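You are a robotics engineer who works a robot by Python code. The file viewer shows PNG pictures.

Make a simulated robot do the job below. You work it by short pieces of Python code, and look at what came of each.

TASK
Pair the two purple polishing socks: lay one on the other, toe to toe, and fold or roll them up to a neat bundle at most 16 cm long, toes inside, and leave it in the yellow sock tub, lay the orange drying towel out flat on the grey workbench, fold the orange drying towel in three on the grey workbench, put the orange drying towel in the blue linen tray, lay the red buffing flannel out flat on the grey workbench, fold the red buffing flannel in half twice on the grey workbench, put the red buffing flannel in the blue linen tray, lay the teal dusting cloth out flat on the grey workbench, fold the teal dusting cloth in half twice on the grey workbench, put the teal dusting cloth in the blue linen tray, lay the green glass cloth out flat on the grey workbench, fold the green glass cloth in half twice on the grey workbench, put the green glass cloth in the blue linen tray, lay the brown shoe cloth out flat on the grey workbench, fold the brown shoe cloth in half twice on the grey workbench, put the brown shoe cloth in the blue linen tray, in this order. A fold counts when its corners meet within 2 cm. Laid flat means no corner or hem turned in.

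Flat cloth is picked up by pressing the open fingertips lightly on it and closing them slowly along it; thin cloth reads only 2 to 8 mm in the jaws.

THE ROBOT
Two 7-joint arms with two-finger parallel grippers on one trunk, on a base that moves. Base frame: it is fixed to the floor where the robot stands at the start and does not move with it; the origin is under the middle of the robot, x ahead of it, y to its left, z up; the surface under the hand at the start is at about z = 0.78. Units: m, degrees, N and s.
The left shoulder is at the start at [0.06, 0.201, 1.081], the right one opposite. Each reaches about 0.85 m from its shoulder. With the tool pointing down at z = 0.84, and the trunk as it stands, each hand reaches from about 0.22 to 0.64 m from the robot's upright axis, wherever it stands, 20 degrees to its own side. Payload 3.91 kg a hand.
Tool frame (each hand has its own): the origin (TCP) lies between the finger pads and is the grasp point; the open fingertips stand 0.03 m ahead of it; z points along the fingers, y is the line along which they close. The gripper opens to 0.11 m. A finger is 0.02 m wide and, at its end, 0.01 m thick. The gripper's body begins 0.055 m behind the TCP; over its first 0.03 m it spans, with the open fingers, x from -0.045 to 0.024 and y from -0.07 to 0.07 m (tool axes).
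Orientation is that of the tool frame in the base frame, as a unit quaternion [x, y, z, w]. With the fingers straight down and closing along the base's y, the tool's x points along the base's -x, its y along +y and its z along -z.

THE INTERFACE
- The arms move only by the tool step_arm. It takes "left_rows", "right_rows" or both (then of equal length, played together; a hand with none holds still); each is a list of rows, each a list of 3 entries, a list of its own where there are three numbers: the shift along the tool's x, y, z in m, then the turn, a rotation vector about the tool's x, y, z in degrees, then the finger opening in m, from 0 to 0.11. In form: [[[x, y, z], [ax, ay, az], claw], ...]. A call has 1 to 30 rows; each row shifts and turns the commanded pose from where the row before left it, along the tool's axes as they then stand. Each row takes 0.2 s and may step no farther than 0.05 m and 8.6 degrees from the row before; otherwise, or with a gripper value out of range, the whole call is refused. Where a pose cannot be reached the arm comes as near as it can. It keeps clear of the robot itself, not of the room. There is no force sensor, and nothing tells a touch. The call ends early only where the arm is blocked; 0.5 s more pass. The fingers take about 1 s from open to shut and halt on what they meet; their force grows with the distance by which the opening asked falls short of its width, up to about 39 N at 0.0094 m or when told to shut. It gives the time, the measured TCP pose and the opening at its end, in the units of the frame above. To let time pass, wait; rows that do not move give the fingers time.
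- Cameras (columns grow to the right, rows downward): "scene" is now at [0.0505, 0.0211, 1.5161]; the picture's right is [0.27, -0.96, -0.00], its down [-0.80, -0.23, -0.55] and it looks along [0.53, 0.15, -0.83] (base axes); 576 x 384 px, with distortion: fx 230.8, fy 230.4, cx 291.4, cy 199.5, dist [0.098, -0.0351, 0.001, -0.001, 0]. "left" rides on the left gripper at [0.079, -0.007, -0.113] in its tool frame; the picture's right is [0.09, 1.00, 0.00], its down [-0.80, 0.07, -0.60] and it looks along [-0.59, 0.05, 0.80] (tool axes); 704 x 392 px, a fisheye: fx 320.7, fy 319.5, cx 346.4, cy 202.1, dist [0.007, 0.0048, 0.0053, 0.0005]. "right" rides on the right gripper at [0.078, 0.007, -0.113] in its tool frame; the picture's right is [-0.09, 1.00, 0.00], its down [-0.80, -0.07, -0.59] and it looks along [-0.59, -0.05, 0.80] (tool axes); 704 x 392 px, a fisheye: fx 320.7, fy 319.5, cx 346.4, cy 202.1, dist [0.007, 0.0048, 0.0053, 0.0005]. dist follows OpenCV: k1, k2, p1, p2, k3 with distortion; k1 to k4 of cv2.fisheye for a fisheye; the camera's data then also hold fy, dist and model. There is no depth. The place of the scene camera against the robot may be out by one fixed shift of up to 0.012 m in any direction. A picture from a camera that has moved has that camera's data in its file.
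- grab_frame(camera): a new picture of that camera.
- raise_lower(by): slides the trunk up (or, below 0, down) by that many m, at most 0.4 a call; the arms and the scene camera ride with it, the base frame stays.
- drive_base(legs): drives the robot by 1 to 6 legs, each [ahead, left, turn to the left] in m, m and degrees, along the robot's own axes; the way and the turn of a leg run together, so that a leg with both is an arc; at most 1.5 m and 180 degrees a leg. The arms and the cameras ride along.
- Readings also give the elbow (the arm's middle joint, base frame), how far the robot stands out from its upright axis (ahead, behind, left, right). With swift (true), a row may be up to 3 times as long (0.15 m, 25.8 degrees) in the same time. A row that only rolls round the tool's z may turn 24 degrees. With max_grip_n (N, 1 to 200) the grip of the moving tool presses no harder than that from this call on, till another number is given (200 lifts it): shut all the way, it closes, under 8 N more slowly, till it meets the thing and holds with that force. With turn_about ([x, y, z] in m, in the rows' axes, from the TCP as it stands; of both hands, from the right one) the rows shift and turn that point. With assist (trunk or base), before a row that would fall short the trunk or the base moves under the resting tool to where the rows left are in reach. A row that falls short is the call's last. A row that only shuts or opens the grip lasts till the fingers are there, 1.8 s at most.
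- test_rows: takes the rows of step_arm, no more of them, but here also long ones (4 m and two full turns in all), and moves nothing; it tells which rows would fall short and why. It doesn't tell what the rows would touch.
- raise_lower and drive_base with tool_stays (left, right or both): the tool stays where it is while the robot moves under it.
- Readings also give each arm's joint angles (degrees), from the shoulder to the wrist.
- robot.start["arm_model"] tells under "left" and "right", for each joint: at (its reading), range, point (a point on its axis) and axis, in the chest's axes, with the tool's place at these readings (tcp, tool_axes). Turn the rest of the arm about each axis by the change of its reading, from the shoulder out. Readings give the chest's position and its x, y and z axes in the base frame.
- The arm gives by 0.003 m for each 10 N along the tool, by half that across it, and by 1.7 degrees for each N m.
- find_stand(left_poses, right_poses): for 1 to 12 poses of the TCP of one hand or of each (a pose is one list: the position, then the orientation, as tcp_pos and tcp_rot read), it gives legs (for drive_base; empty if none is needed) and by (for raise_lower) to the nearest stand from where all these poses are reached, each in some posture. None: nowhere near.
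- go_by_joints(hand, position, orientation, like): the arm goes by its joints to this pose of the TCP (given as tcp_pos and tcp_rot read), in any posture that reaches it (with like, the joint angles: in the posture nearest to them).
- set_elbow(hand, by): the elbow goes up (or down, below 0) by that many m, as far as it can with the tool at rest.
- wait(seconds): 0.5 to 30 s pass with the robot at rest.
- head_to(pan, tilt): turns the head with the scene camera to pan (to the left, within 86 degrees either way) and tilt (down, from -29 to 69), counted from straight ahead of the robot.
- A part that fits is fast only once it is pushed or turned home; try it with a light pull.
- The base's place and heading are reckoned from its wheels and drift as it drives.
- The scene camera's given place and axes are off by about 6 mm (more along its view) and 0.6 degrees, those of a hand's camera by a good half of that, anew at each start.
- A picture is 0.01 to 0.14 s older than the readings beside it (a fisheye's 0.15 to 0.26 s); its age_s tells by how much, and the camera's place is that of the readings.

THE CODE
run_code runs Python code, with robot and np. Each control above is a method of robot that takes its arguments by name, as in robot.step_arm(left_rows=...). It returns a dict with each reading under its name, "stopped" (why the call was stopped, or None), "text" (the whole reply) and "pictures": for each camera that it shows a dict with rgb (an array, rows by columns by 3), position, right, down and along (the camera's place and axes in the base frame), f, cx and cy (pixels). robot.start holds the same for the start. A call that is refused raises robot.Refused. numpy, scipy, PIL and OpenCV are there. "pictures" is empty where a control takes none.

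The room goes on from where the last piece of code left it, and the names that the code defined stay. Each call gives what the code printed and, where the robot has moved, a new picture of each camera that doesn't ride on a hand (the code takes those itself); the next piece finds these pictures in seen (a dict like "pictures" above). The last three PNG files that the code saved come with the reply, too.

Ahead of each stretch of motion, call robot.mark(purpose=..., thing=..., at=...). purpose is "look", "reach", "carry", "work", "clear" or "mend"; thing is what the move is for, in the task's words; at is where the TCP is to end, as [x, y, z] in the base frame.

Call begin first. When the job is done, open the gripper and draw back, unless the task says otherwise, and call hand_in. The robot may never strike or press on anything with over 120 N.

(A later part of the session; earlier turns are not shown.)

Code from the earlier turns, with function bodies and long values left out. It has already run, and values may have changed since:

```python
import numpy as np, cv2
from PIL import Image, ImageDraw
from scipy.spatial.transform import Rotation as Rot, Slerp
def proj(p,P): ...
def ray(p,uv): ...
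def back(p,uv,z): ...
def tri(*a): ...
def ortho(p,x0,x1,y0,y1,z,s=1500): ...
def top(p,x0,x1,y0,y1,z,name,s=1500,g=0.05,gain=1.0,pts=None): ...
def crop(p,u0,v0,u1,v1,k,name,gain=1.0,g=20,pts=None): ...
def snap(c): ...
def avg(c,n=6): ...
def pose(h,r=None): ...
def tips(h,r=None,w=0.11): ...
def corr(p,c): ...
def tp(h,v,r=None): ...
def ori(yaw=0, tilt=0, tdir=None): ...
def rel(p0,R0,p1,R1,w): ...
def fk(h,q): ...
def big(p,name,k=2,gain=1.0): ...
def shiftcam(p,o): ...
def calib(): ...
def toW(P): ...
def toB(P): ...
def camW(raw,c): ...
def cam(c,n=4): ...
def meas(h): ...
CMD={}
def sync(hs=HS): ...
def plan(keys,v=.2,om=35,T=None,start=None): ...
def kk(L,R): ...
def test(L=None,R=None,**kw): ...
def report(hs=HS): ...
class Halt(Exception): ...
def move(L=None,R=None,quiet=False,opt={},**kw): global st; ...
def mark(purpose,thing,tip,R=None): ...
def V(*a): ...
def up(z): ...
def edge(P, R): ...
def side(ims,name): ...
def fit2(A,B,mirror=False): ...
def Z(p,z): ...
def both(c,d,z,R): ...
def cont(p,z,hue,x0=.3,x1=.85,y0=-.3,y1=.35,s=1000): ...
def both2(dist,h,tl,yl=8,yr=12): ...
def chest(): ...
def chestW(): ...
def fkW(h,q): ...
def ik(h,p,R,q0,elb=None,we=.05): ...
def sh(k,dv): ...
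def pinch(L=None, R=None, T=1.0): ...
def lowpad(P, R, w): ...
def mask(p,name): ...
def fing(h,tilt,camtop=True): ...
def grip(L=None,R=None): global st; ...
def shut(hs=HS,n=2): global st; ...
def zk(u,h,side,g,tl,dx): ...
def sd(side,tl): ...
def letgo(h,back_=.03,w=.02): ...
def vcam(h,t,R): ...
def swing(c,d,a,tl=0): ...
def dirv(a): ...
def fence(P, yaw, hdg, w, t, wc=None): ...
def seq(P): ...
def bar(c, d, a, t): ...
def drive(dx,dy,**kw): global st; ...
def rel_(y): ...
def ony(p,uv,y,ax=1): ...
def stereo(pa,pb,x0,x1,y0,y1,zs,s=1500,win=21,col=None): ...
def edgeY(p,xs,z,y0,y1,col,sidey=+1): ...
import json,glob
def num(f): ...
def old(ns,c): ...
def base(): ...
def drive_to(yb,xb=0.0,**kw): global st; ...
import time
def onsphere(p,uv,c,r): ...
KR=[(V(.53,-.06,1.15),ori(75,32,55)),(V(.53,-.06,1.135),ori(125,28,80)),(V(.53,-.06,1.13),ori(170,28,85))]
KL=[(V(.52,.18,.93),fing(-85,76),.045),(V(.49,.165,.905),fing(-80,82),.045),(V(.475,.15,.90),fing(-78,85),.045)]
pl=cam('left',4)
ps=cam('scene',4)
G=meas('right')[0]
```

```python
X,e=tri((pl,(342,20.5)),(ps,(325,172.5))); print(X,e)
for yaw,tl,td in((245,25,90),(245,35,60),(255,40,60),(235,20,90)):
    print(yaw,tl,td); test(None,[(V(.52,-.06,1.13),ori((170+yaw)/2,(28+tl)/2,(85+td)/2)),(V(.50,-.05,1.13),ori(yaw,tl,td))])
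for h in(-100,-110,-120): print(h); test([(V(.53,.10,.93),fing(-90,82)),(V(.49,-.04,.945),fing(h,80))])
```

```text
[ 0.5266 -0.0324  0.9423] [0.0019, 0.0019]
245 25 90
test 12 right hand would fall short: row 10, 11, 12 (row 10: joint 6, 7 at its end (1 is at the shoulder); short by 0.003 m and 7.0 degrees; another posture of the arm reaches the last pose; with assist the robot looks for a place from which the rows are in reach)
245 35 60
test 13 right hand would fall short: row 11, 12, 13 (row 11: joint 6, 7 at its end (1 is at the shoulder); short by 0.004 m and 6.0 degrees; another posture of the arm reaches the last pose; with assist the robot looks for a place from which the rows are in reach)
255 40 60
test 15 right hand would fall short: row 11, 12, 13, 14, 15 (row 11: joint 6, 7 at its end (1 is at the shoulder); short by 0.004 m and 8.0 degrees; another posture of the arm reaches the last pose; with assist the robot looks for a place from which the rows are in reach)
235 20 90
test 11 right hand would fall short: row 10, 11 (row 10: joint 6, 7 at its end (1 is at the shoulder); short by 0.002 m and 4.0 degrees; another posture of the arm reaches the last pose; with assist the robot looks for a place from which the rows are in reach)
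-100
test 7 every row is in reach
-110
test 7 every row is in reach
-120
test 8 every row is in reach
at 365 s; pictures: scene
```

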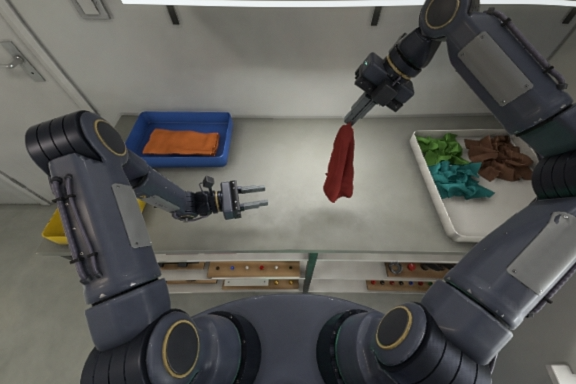

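```python
for yaw in(220,228):
    KR=[(V(.515,-.04,1.125),ori((170+yaw)/2,30,85)),(V(.50,-.015,1.12),ori(yaw,32,85))]
    KL=[(V(.51,.13,.915),fing(-100,82),.045),(V(.535,.085,.935),fing(-122,78),.045)]
    print(yaw); test(KL+[(V(.467,-.018,.935),fing(-122,78))],KR)
```

```text
220
test 13 every row is in reach
228
test 14 every row is in reach
at 365 s; pictures: scene
```

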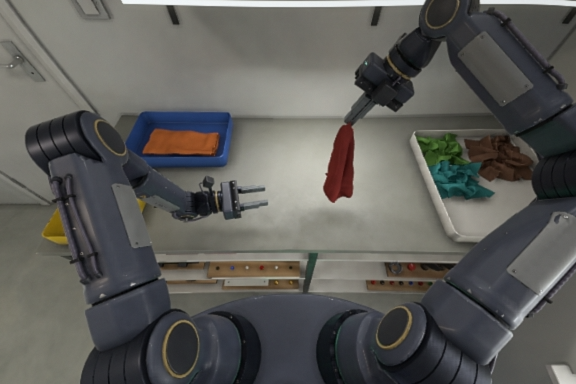

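```python
KR=[(V(.515,-.04,1.125),ori(198,30,85)),(V(.50,-.015,1.12),ori(226,32,85))]
KL=[(V(.505,.125,.915),fing(-100,82),.045),(V(.525,.075,.932),fing(-122,80),.045)]
mark('reach','red buffing flannel',KL[-1][0],KL[-1][1])
move(KL,KR,om=33); time.sleep(1.5)
pl=cam('left',3); ps=cam('scene',3); big(pl,'a.png',gain=1.2); crop(ps,270,100,370,220,8,'c.png',g=10,gain=1.6)
```

```text
t 367.3 rows 10
left tip [0.5271 0.0774 0.9317] err mm [ 2.1  2.4 -0.3] deg 0.1 w 0.0451 q [-2.1, 77.0, -11.5, 49.1, 54.9, 104.6, 48.8] elb [0.39 0.3  1.16]
right tip [ 0.498  -0.0187  1.1207] err mm [-2.  -3.7  0.7] deg 0.4 w 0.0016 q [37.9, 61.8, 102.9, 84.6, -57.6, 92.3, -172.2] elb [ 0.3  -0.35  1.17]
at 369 s; pictures: scene, a.png, c.png
```

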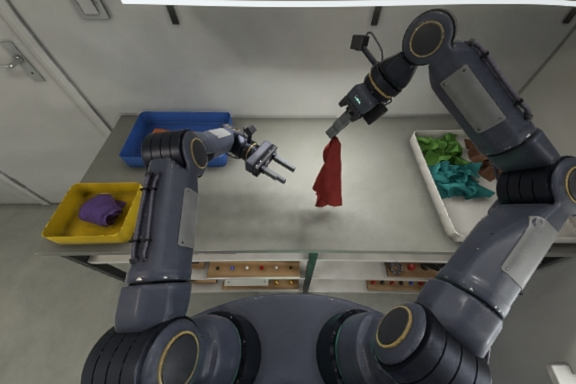

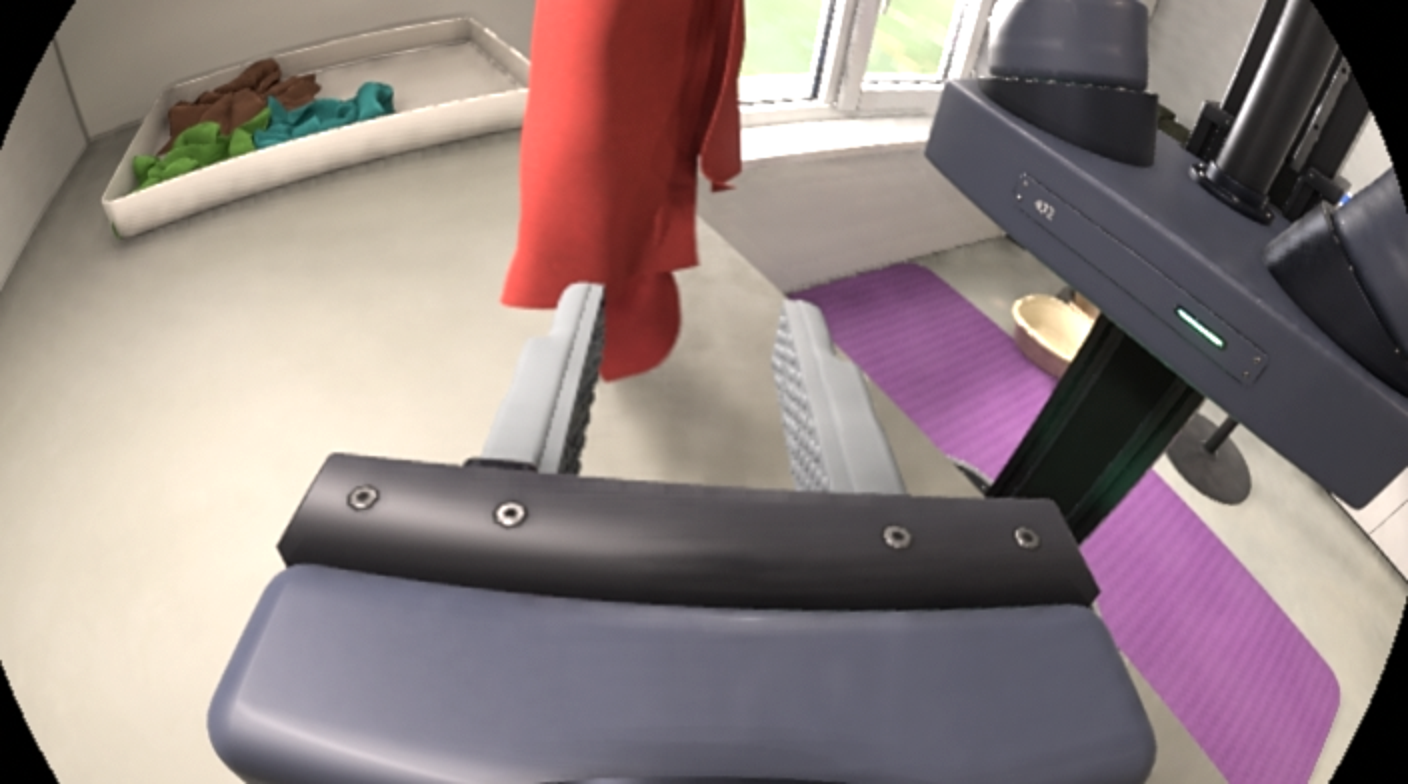

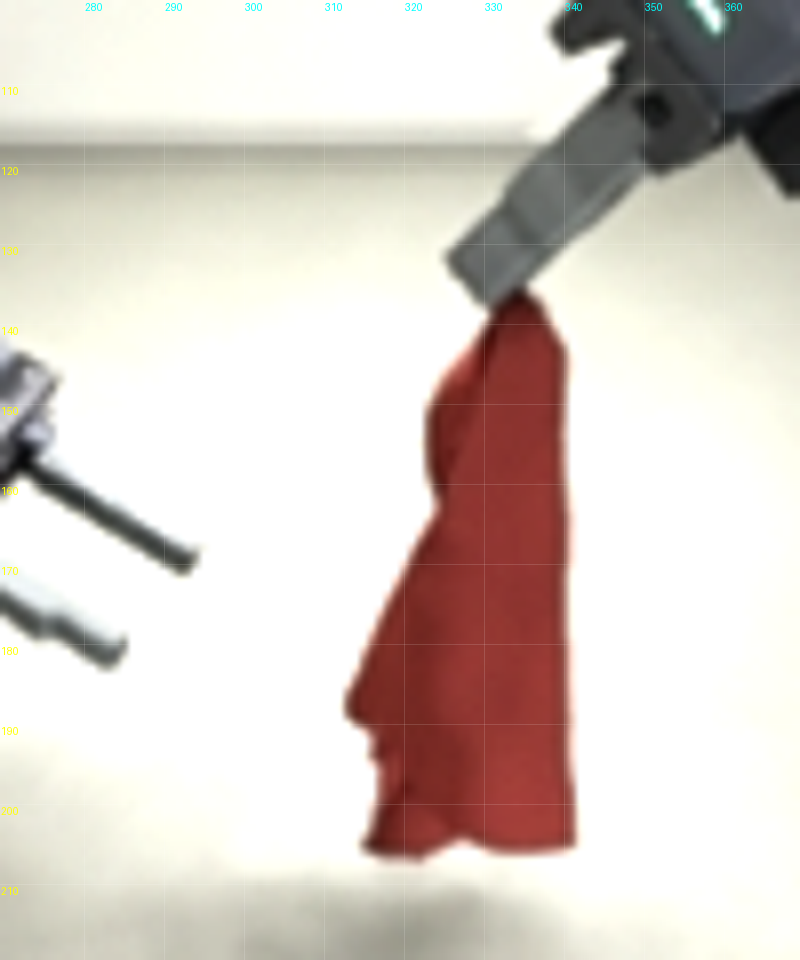

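```python
crop(pl,320,0,400,150,7,'a.png',g=10,gain=1.3)
for a in((350,82),(352,88),(367,93),(356,96),(348,132)):
    for b in((312.5,188),(315.5,194),(314.5,206)):
        X,e=tri((pl,a),(ps,b))
        if e[0]<.006: print(a,b,X.round(4),e,np.linalg.norm(X-meas('right')[0]).round(3))
```

```text
(350, 82) (312.5, 188) [0.4784 0.006  0.935 ] [0.0033, 0.0033] 0.188
(352, 88) (312.5, 188) [0.4787 0.0071 0.9319] [0.0013, 0.0013] 0.192
(352, 88) (315.5, 194) [ 0.4668 -0.0046  0.9218] [0.0049, 0.0049] 0.202
(367, 93) (312.5, 188) [0.4734 0.0113 0.9327] [0.0042, 0.0042] 0.192
(367, 93) (315.5, 194) [ 0.4611 -0.0001  0.9226] [0.0009, 0.0009] 0.202
(356, 96) (312.5, 188) [0.4787 0.0089 0.9281] [0.0018, 0.0018] 0.196
(356, 96) (315.5, 194) [ 0.4667 -0.0028  0.9176] [0.0017, 0.0017] 0.206
(348, 132) (315.5, 194) [ 0.4787 -0.0009  0.8918] [0.0051, 0.0051] 0.23
at 369 s; pictures: a.png
```

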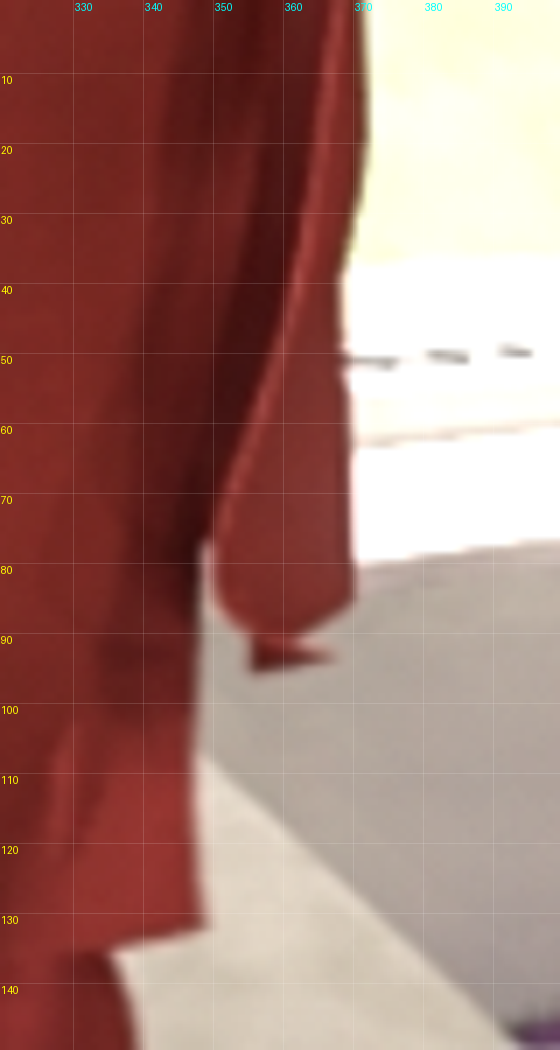

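```python
lf=sorted(glob.glob('pics/*_left.json'),key=num); print([ (num(f),np.round(toW(json.load(open(f))['position']),2).tolist()) for f in lf[-9:]])
ns=[num(f) for f in lf[-7:-3]]; p0=old(ns,'left')
def moved(p,G0,G1,a):
    q=dict(p); Rz=Rot.from_euler('z',a,degrees=True); q['position']=G1+Rz.apply(p['position']-G0)
    for k in('right','down','along'): q[k]=Rz.apply(p[k])
    return q
G1=meas('right')[0]; G0=V(.528,-.0611,1.1312); q0=moved(p0,G0,G1,56)
print('c2',tri((q0,(359,63)),(pl,(349,132))))
print('c4 round',tri((q0,(342,20)),(pl,(350,84))))
print('c4 tip',tri((q0,(343,10)),(pl,(367,93))),tri((q0,(385,42)),(pl,(370,85))))
t,R=meas('left'); 
for P_ in(V(.4787,.0071,.9319),tri((q0,(359,63)),(pl,(349,132)))[0]): print(R.inv().apply(P_-t).round(4))
```

```text
[(1058, [0.45, 0.29, 0.99]), (1059, [0.45, 0.29, 0.99]), (1064, [0.45, 0.29, 0.99]), (1065, [0.45, 0.29, 0.99]), (1066, [0.45, 0.29, 0.99]), (1067, [0.45, 0.29, 0.99]), (1084, [0.6, 0.18, 1.03]), (1085, [0.6, 0.18, 1.03]), (1086, [0.6, 0.18, 1.03])]
c2 (array([ 0.4627, -0.0192,  0.8814]), [0.0079, 0.0079])
c4 round (array([ 0.474 , -0.0053,  0.9304]), [0.0007, 0.0007])
c4 tip (array([0.4651, 0.0027, 0.9346]), [0.0094, 0.0094]) (array([ 0.4342, -0.0326,  0.9145]), [0.0043, 0.0043])
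[0.0151 0.0036 0.0839]
[-0.0292  0.0033  0.1231]
at 369 s; pictures: none, as the robot has not moved
```

```python
pl=cam('left',12); ps=cam('scene',12)
def enh(p,u0,v0,u1,v1,k,lo=None,hi=None,ch=0):
    a=p['rgb'][v0:v1,u0:u1].astype(float); g=a[...,ch]; bg=(a.max(-1)-a.min(-1))<.25*a.max(-1); l,h=np.percentile(g[~bg],[1,99]); o=np.clip((g-l)/(h-l),0,1)*255
    I=np.stack([o,o,o],-1); I[bg]=(120,160,220); return Image.fromarray(I.astype(np.uint8)).resize(((u1-u0)*k,(v1-v0)*k),Image.BICUBIC)
side([enh(pl,335,30,385,110,9),enh(p0,325,0,385,70,9),enh(ps,305,165,345,212,14)],'a.png')
```

```text
at 370 s; pictures: a.png
```

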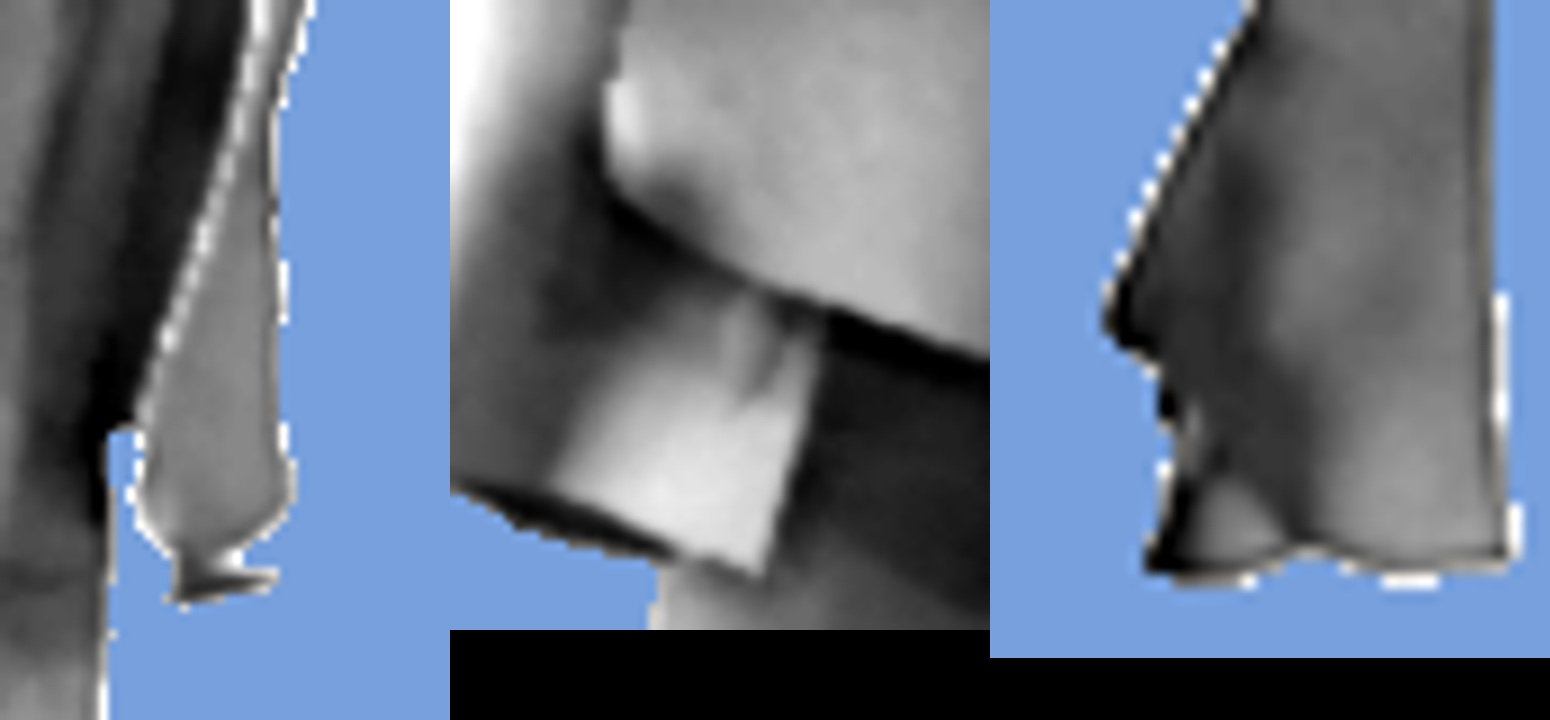

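```python
hd=-129; Rg=fing(hd,80); E=V(.4775,.005,.939); g=E+.021*dirv(hd)+.004*dirv(hd-90)-up(.002)
KL=[(g-.04*dirv(hd)+up(.005),Rg,.034),(g,Rg,.032)]
mark('reach','red buffing flannel',g,Rg)
if test(KL): move(KL,v=[.1,.06])
pl=cam('left',2); ps=cam('scene',2); big(pl,'a.png',gain=1.2); crop(ps,270,100,370,220,8,'c.png',g=10,gain=1.6)
```

```text
test 4 every row is in reach
t 372.0 rows 8
left tip [ 0.4637 -0.0076  0.9368] err mm [ 2.5  1.2 -0.2] deg 0.3 w 0.033 q [-12.2, 75.3, -9.9, 60.5, 55.2, 97.8, 45.4] elb [0.39 0.25 1.19]
at 372 s; pictures: scene, a.png, c.png
```

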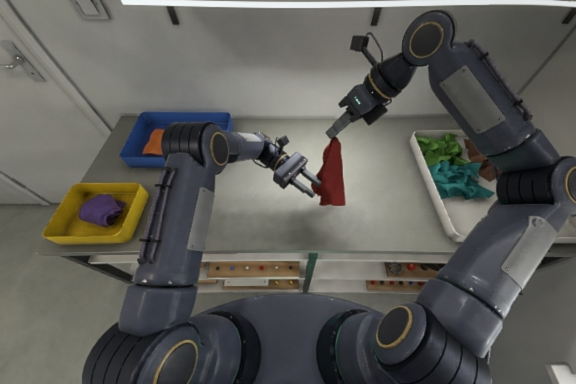

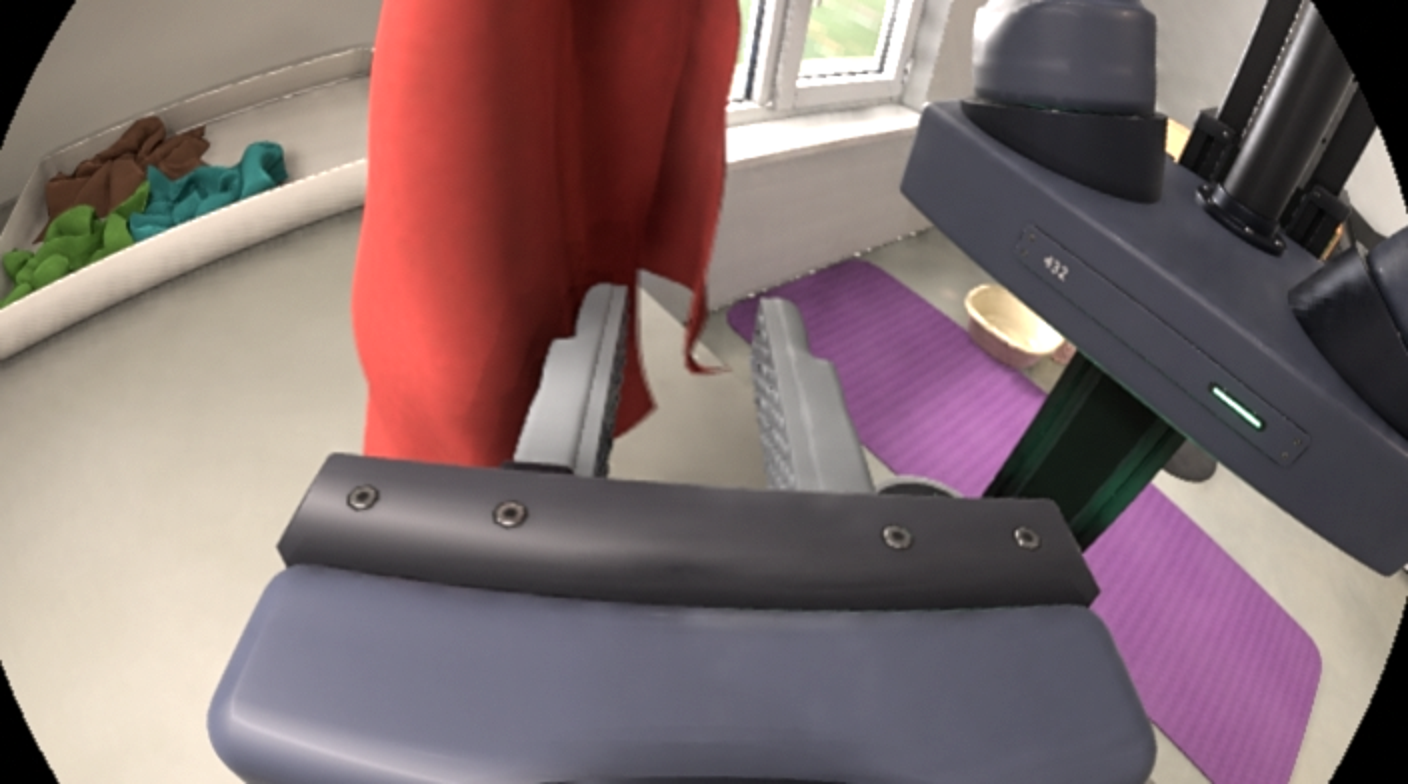

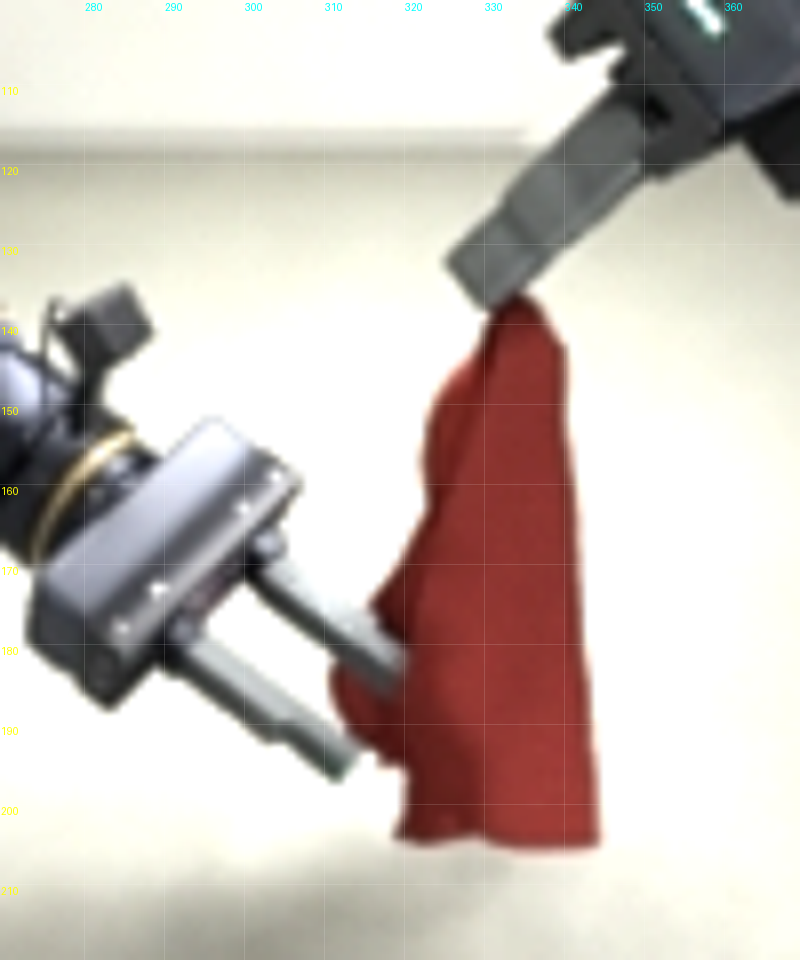

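```python
move([(g+.002*dirv(hd),Rg,.014),(g+.001*dirv(hd),Rg,0)],T=[.3,.2])
pl=cam('left',2); ps=cam('scene',2); big(pl,'a.png',gain=1.2); crop(ps,270,100,370,220,8,'c.png',g=10,gain=1.6)
```

```text
t 375.8 rows 4
left tip [ 0.4632 -0.01    0.9366] err mm [ 2.6 -0.4 -0.4] deg 0.3 w 0.0019 q [-12.2, 75.4, -9.6, 60.7, 55.4, 97.7, 45.3] elb [0.39 0.25 1.19]
at 376 s; pictures: scene, a.png, c.png
```

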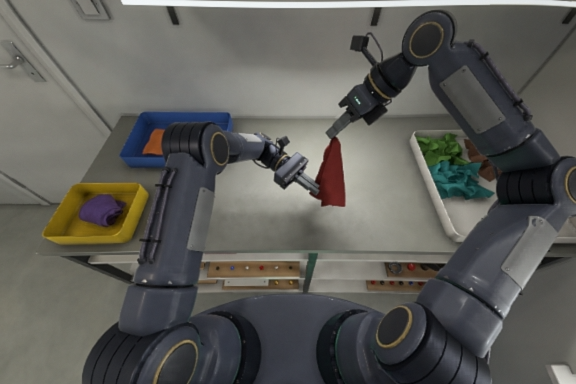

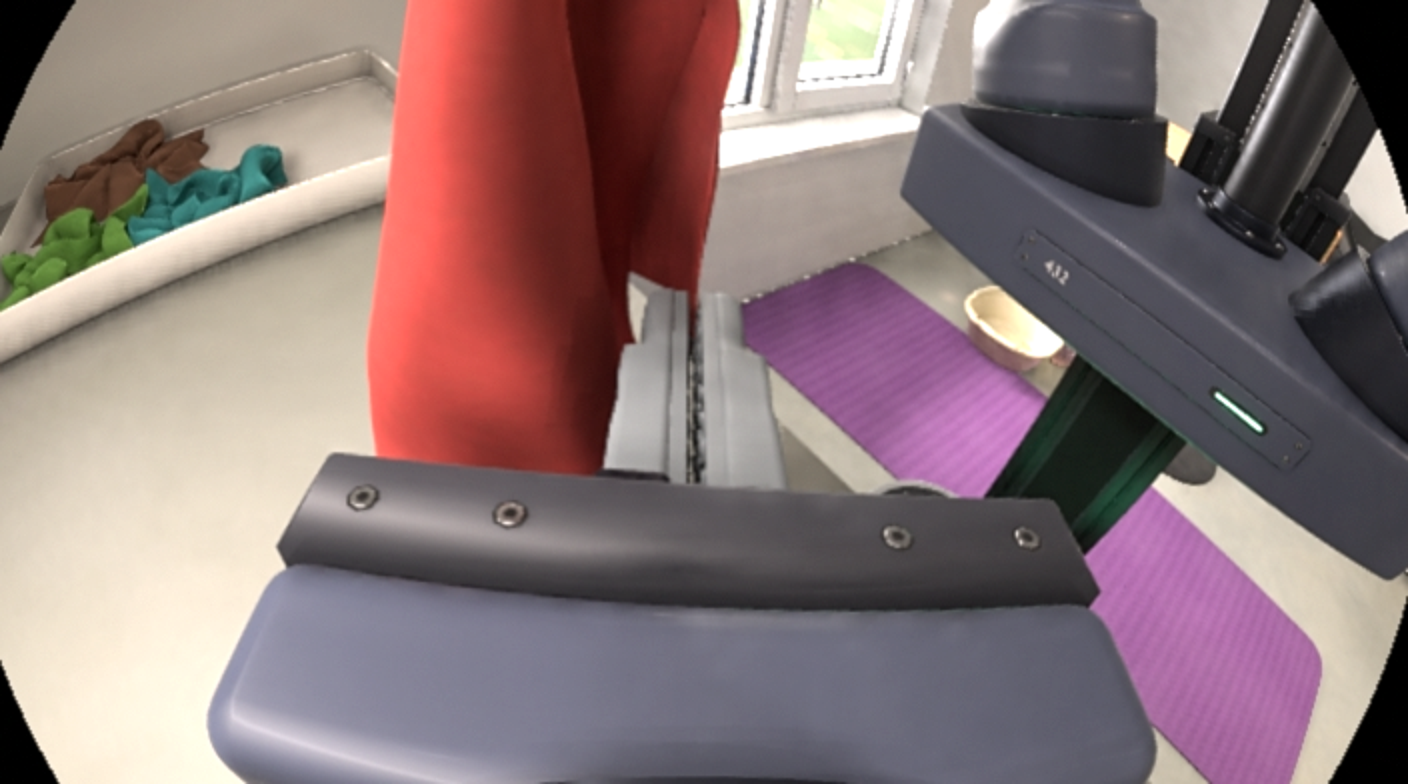

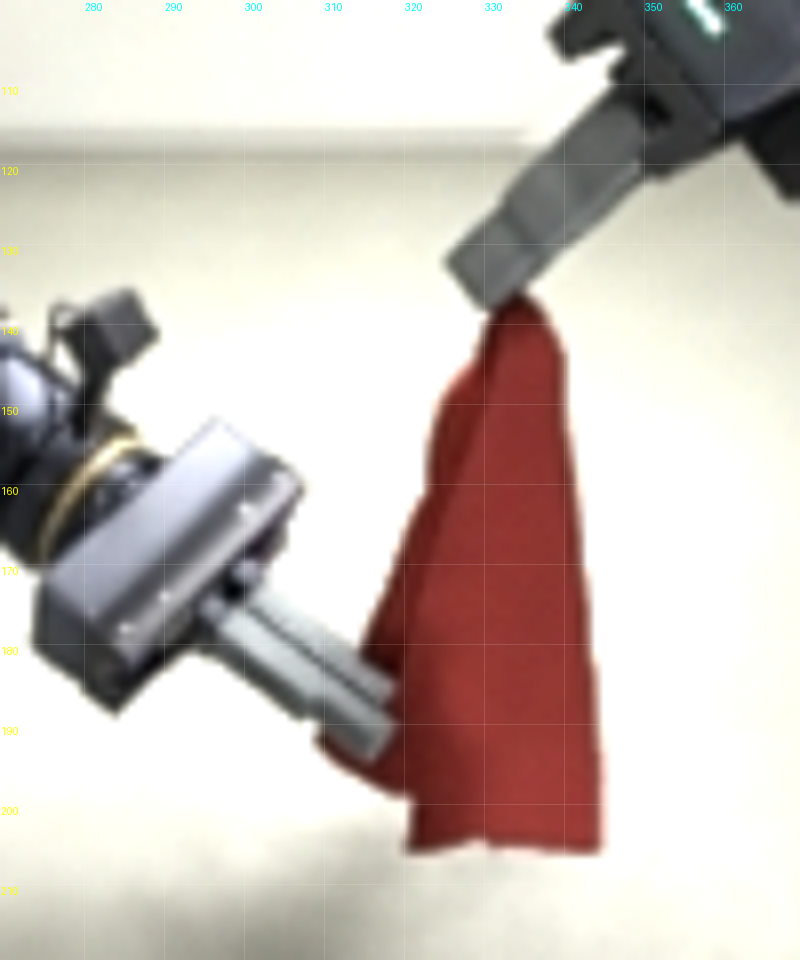

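```python
def dist(): return np.linalg.norm(meas('left')[0]-meas('right')[0])
print(dist())
def pair(c,d,az,el): 
    u=dirv(az)*np.cos(np.radians(el))+up(np.sin(np.radians(el))); return c-u*d/2,c+u*d/2
for yl in(180,165,150):
    a1,b1=pair(V(.485,-.03,1.04),.183,-5,52); a2,b2=pair(V(.49,-.07,1.05),.184,0,24); a3,b3=pair(V(.492,-.11,1.05),.185,0,0)
    RL=Slerp([0,1],Rot.concatenate([CMD['left'][1],ori(yl,25,-90)]))
    KL=[(a1,RL(.33)),(a2,RL(.67)),(a3,RL(1.)),(V(.40,0,.93),ori(yl,38,-90)),(V(.40,.14,.79),ori(yl,48,-90))]
    KR=[(b1,ori(210,22,85)),(b2,ori(195,12,85)),(b3,ori(182,0)),(V(.585,0,.93),ori(182,0)),(V(.585,.14,.783),ori(182,0))]
    print(yl); test(KL,KR)
```

```text
0.18765657578669528
180
test 31 left hand would fall short: row 11 (row 11: joint 7 at its end (1 is at the shoulder); short by 0.002 m and 6.0 degrees; another posture of the arm reaches the last pose; with assist the robot looks for a place from which the rows are in reach)
165
test 31 every row is in reach
150
test 28 every row is in reach
at 377 s; pictures: scene
```

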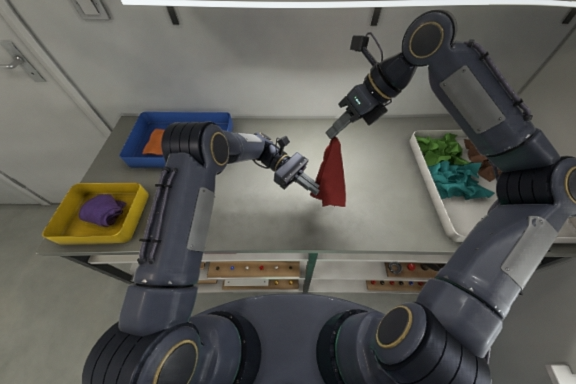

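```python
a1,b1=pair(V(.485,-.03,1.04),.183,-5,52); a2,b2=pair(V(.49,-.07,1.055),.184,0,24); a3,b3=pair(V(.495,-.11,1.06),.185,0,0)
RL=Slerp([0,1],Rot.concatenate([CMD['left'][1],ori(166,28,-102)]))
KL=[(a1,RL(.33)),(a2,RL(.67)),(a3,RL(1.))]; KR=[(b1,ori(210,22,85)),(b2,ori(195,12,85)),(b3,ori(182,0))]
mark('work','red buffing flannel',a3,RL(1.))
if test(KL,KR,om=40): move(KL,KR,om=40)
pl=cam('left',2); ps=cam('scene',2); pr=cam('right',2); big(pl,'a.png',gain=1.2); big(pr,'b.png',gain=1.2); big(ps,'c.png',gain=1.2)
```

```text
test 16 every row is in reach
t 380.3 rows 16
left tip [ 0.4053 -0.1108  1.0596] err mm [ 2.8 -0.8 -0.4] deg 0.6 w 0.0019 q [-78.7, 63.4, -69.5, 80.6, 67.6, 81.1, 172.5] elb [0.13 0.05 1.33]
right tip [ 0.5853 -0.1118  1.0617] err mm [-2.2 -1.8  1.7] deg 0.4 w 0.0016 q [21.0, 56.1, 71.7, 61.4, -68.9, 103.2, -148.5] elb [ 0.33 -0.28  1.22]
at 381 s; pictures: scene, a.png, b.png, c.png
```

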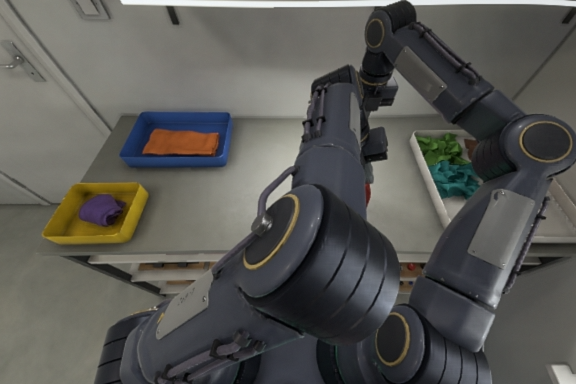

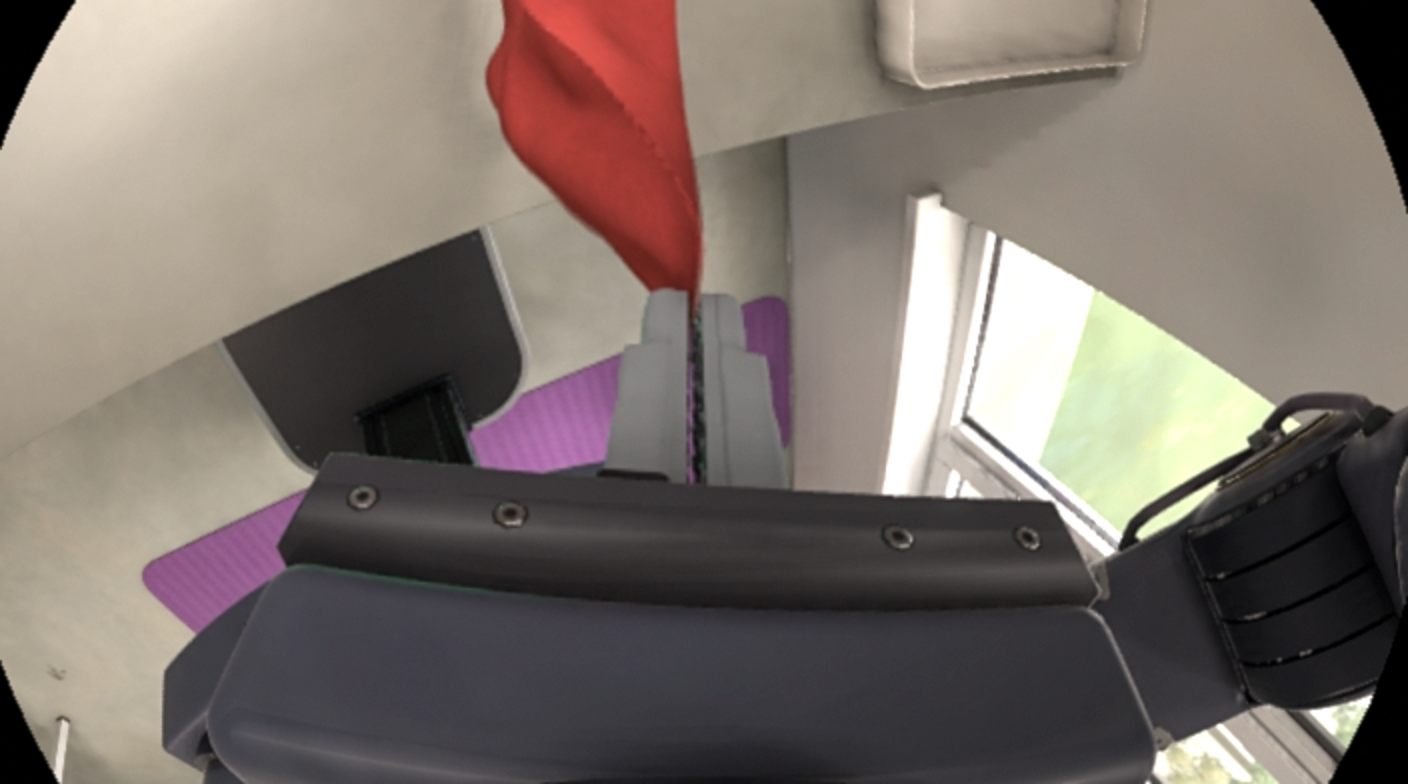

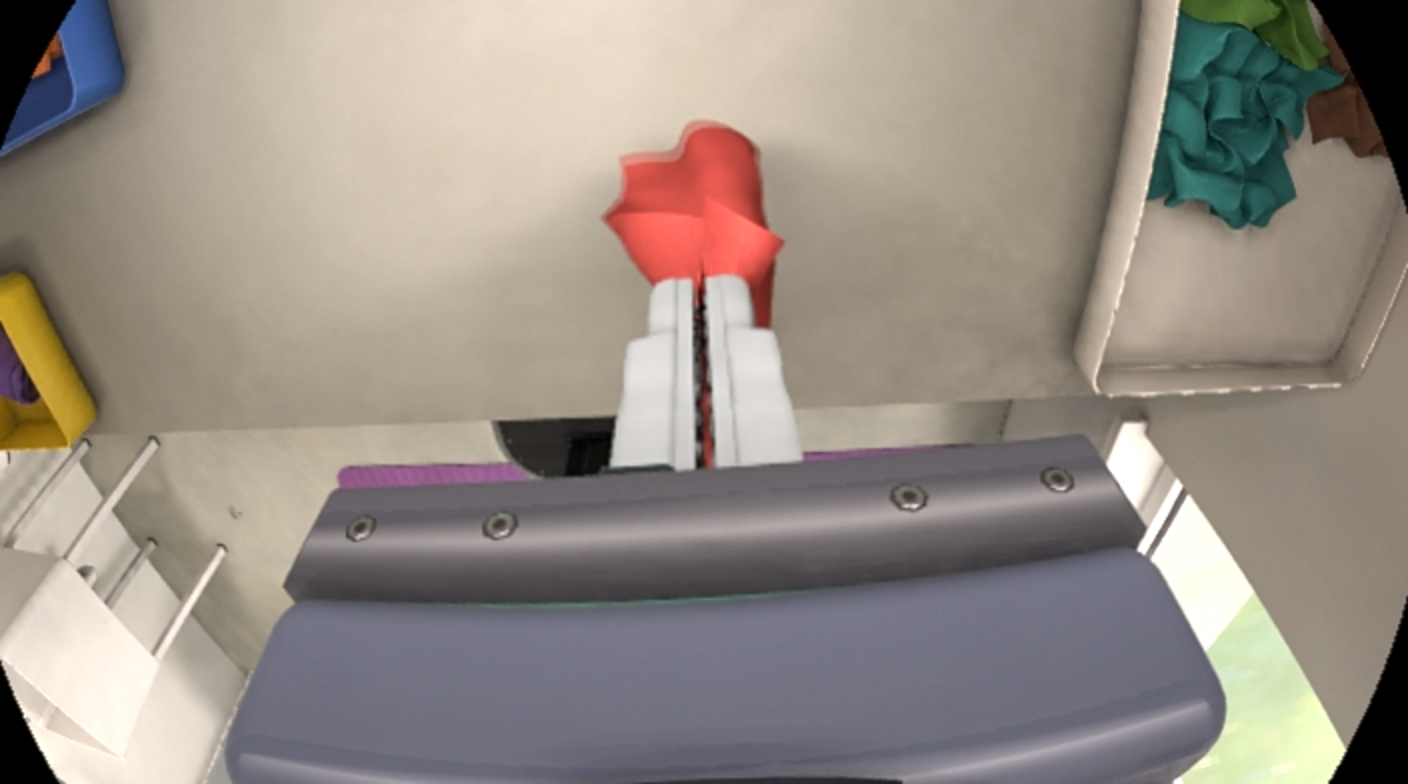

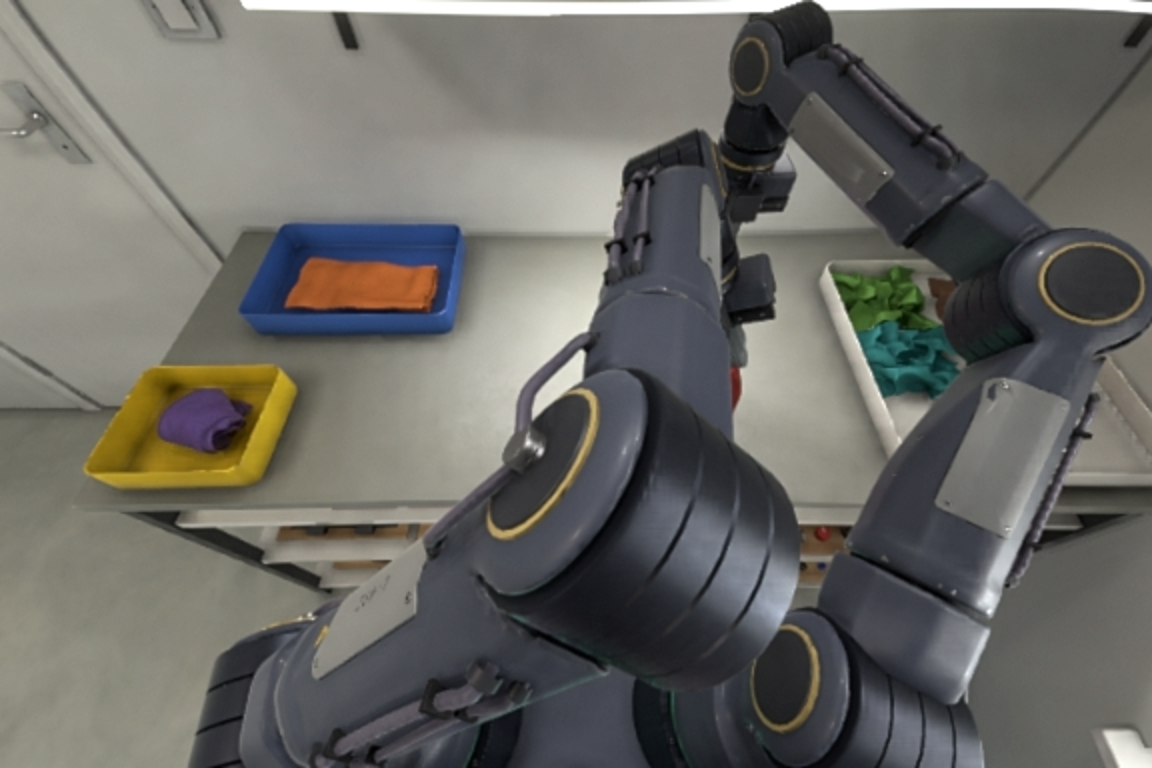

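```python
def layk(y,z,t): return (V(.400,y,z+.004),ori(166,t,-102)),(V(.593,y,z),ori(182,0))
S=[layk(-.095,1.018,30),layk(-.01,.992,33),layk(.08,.945,38),layk(.17,.865,43),layk(.235,.803,47),layk(.25,.786,48)]
mark('work','red buffing flannel',S[-1][0][0],S[-1][0][1])
if test([s[0] for s in S],[s[1] for s in S]): move([s[0] for s in S[:4]],[s[1] for s in S[:4]],v=.15)
pl=cam('left',2); ps=cam('scene',2); pr=cam('right',2); big(pl,'a.png',gain=1.2); big(pr,'b.png',gain=1.2); big(ps,'c.png',gain=1.2)
```

```text
test 14 every row is in reach
t 384.3 rows 14
left tip [0.4027 0.1707 0.868 ] err mm [ 2.7  0.7 -1. ] deg 0.3 w 0.0019 q [-35.2, 63.1, -61.0, 110.4, 73.8, 78.9, 104.1] elb [0.31 0.17 1.29]
right tip [0.5913 0.1679 0.8681] err mm [-1.7 -2.1  3.1] deg 0.3 w 0.0016 q [-8.8, 85.7, 58.8, 46.8, -77.4, 86.3, -129.2] elb [ 0.4  -0.08  1.12]
at 384 s; pictures: scene, a.png, b.png, c.png
```

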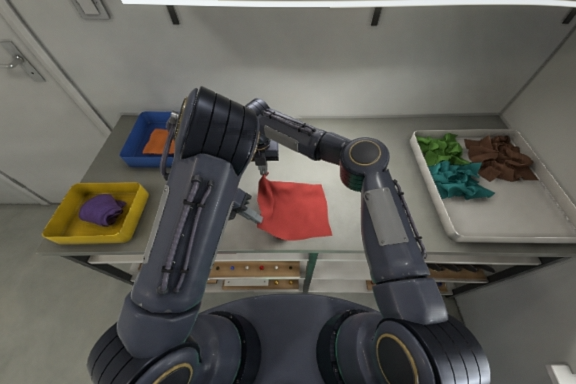

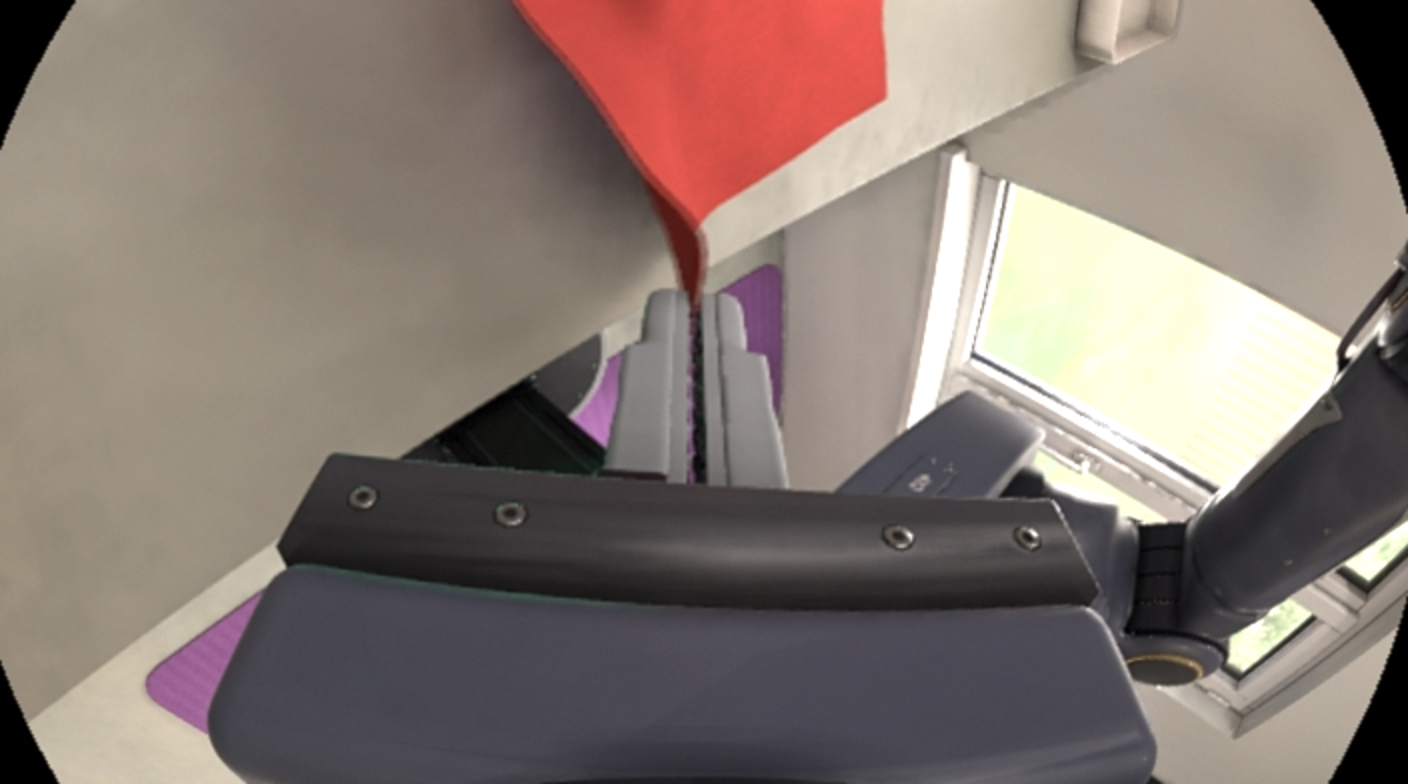

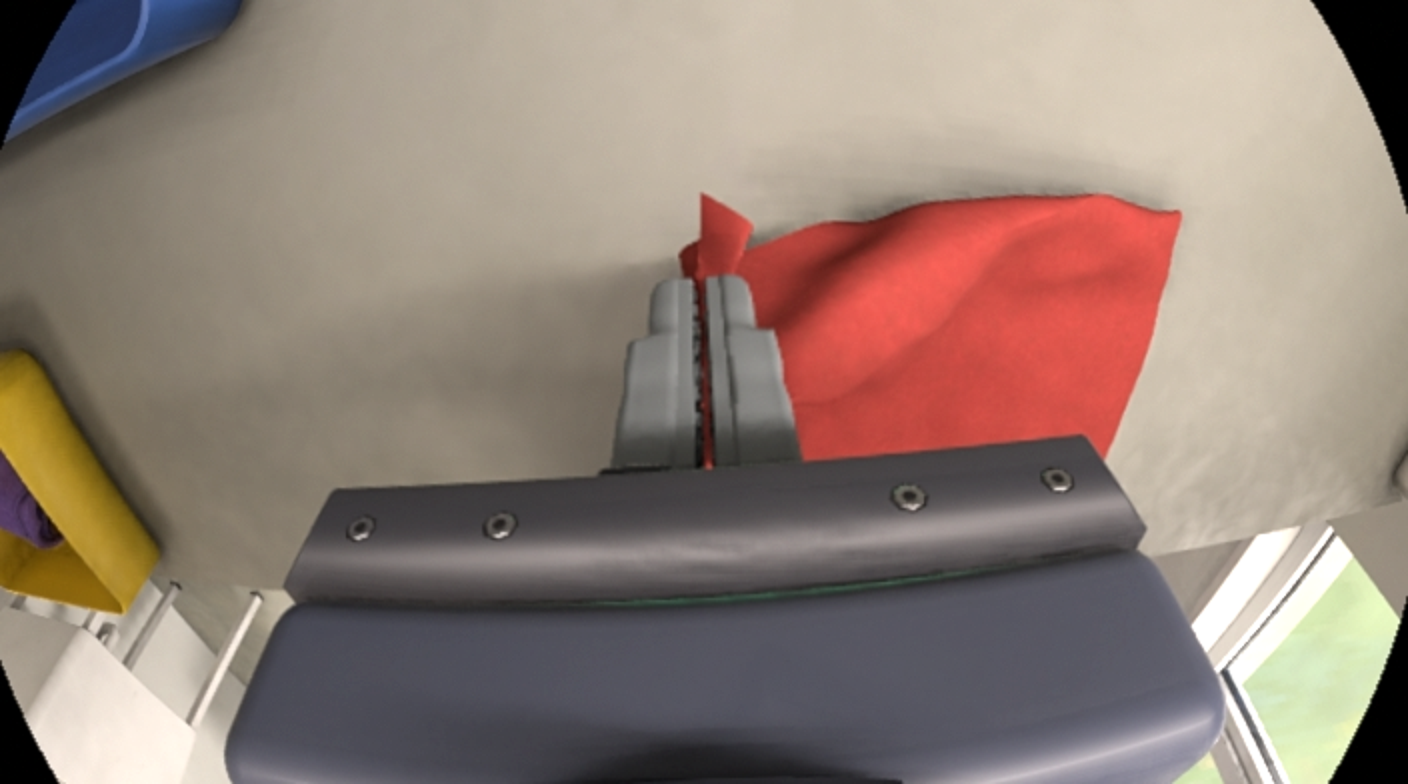

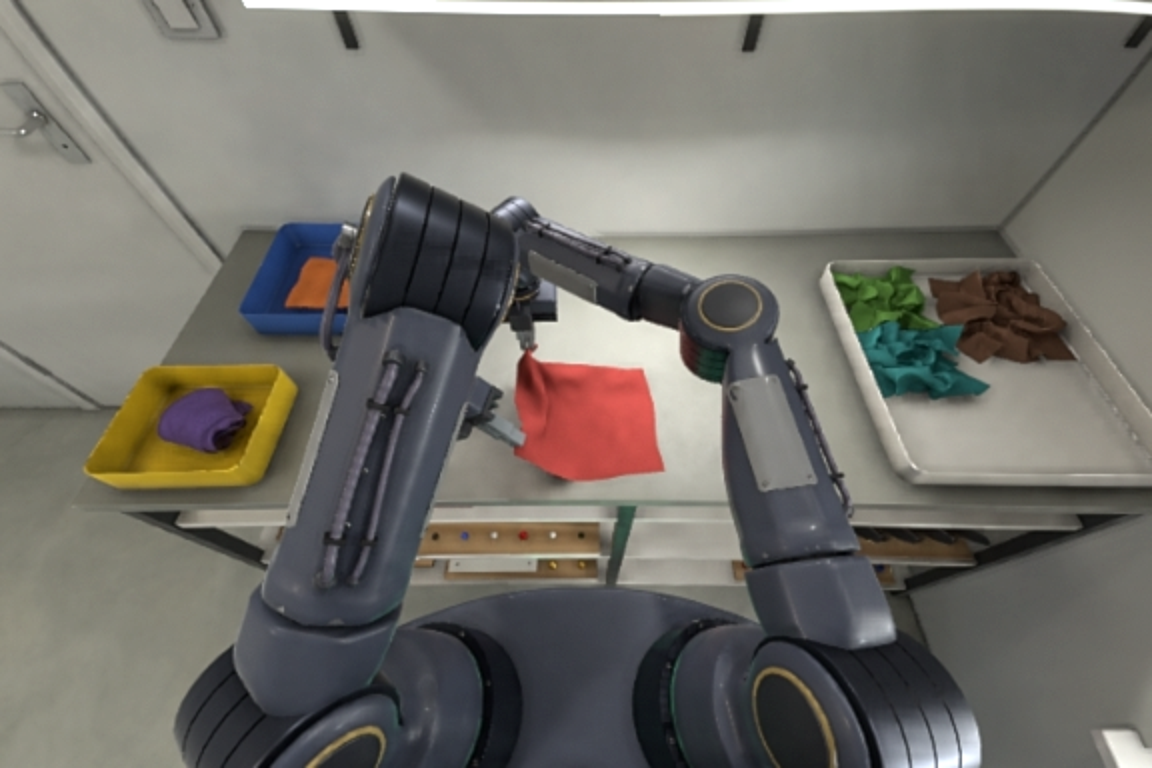

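```python
side([top(p,.35,.66,-.09,.24,.781,None,s=1900,g=.02) for p in(ps,pr)],'a.png')
print(back(ps,(331.5,235.3),.781),back(ps,(321,184.3),.781),back(pr,(590.5,105.5),.781),back(pl,(443,49),.781))
```

```text
[ 0.3907 -0.0615  0.781 ] [ 0.6042 -0.0431  0.781 ] [ 0.5926 -0.05    0.781 ] [ 0.3889 -0.0611  0.781 ]
at 384 s; pictures: a.png
```

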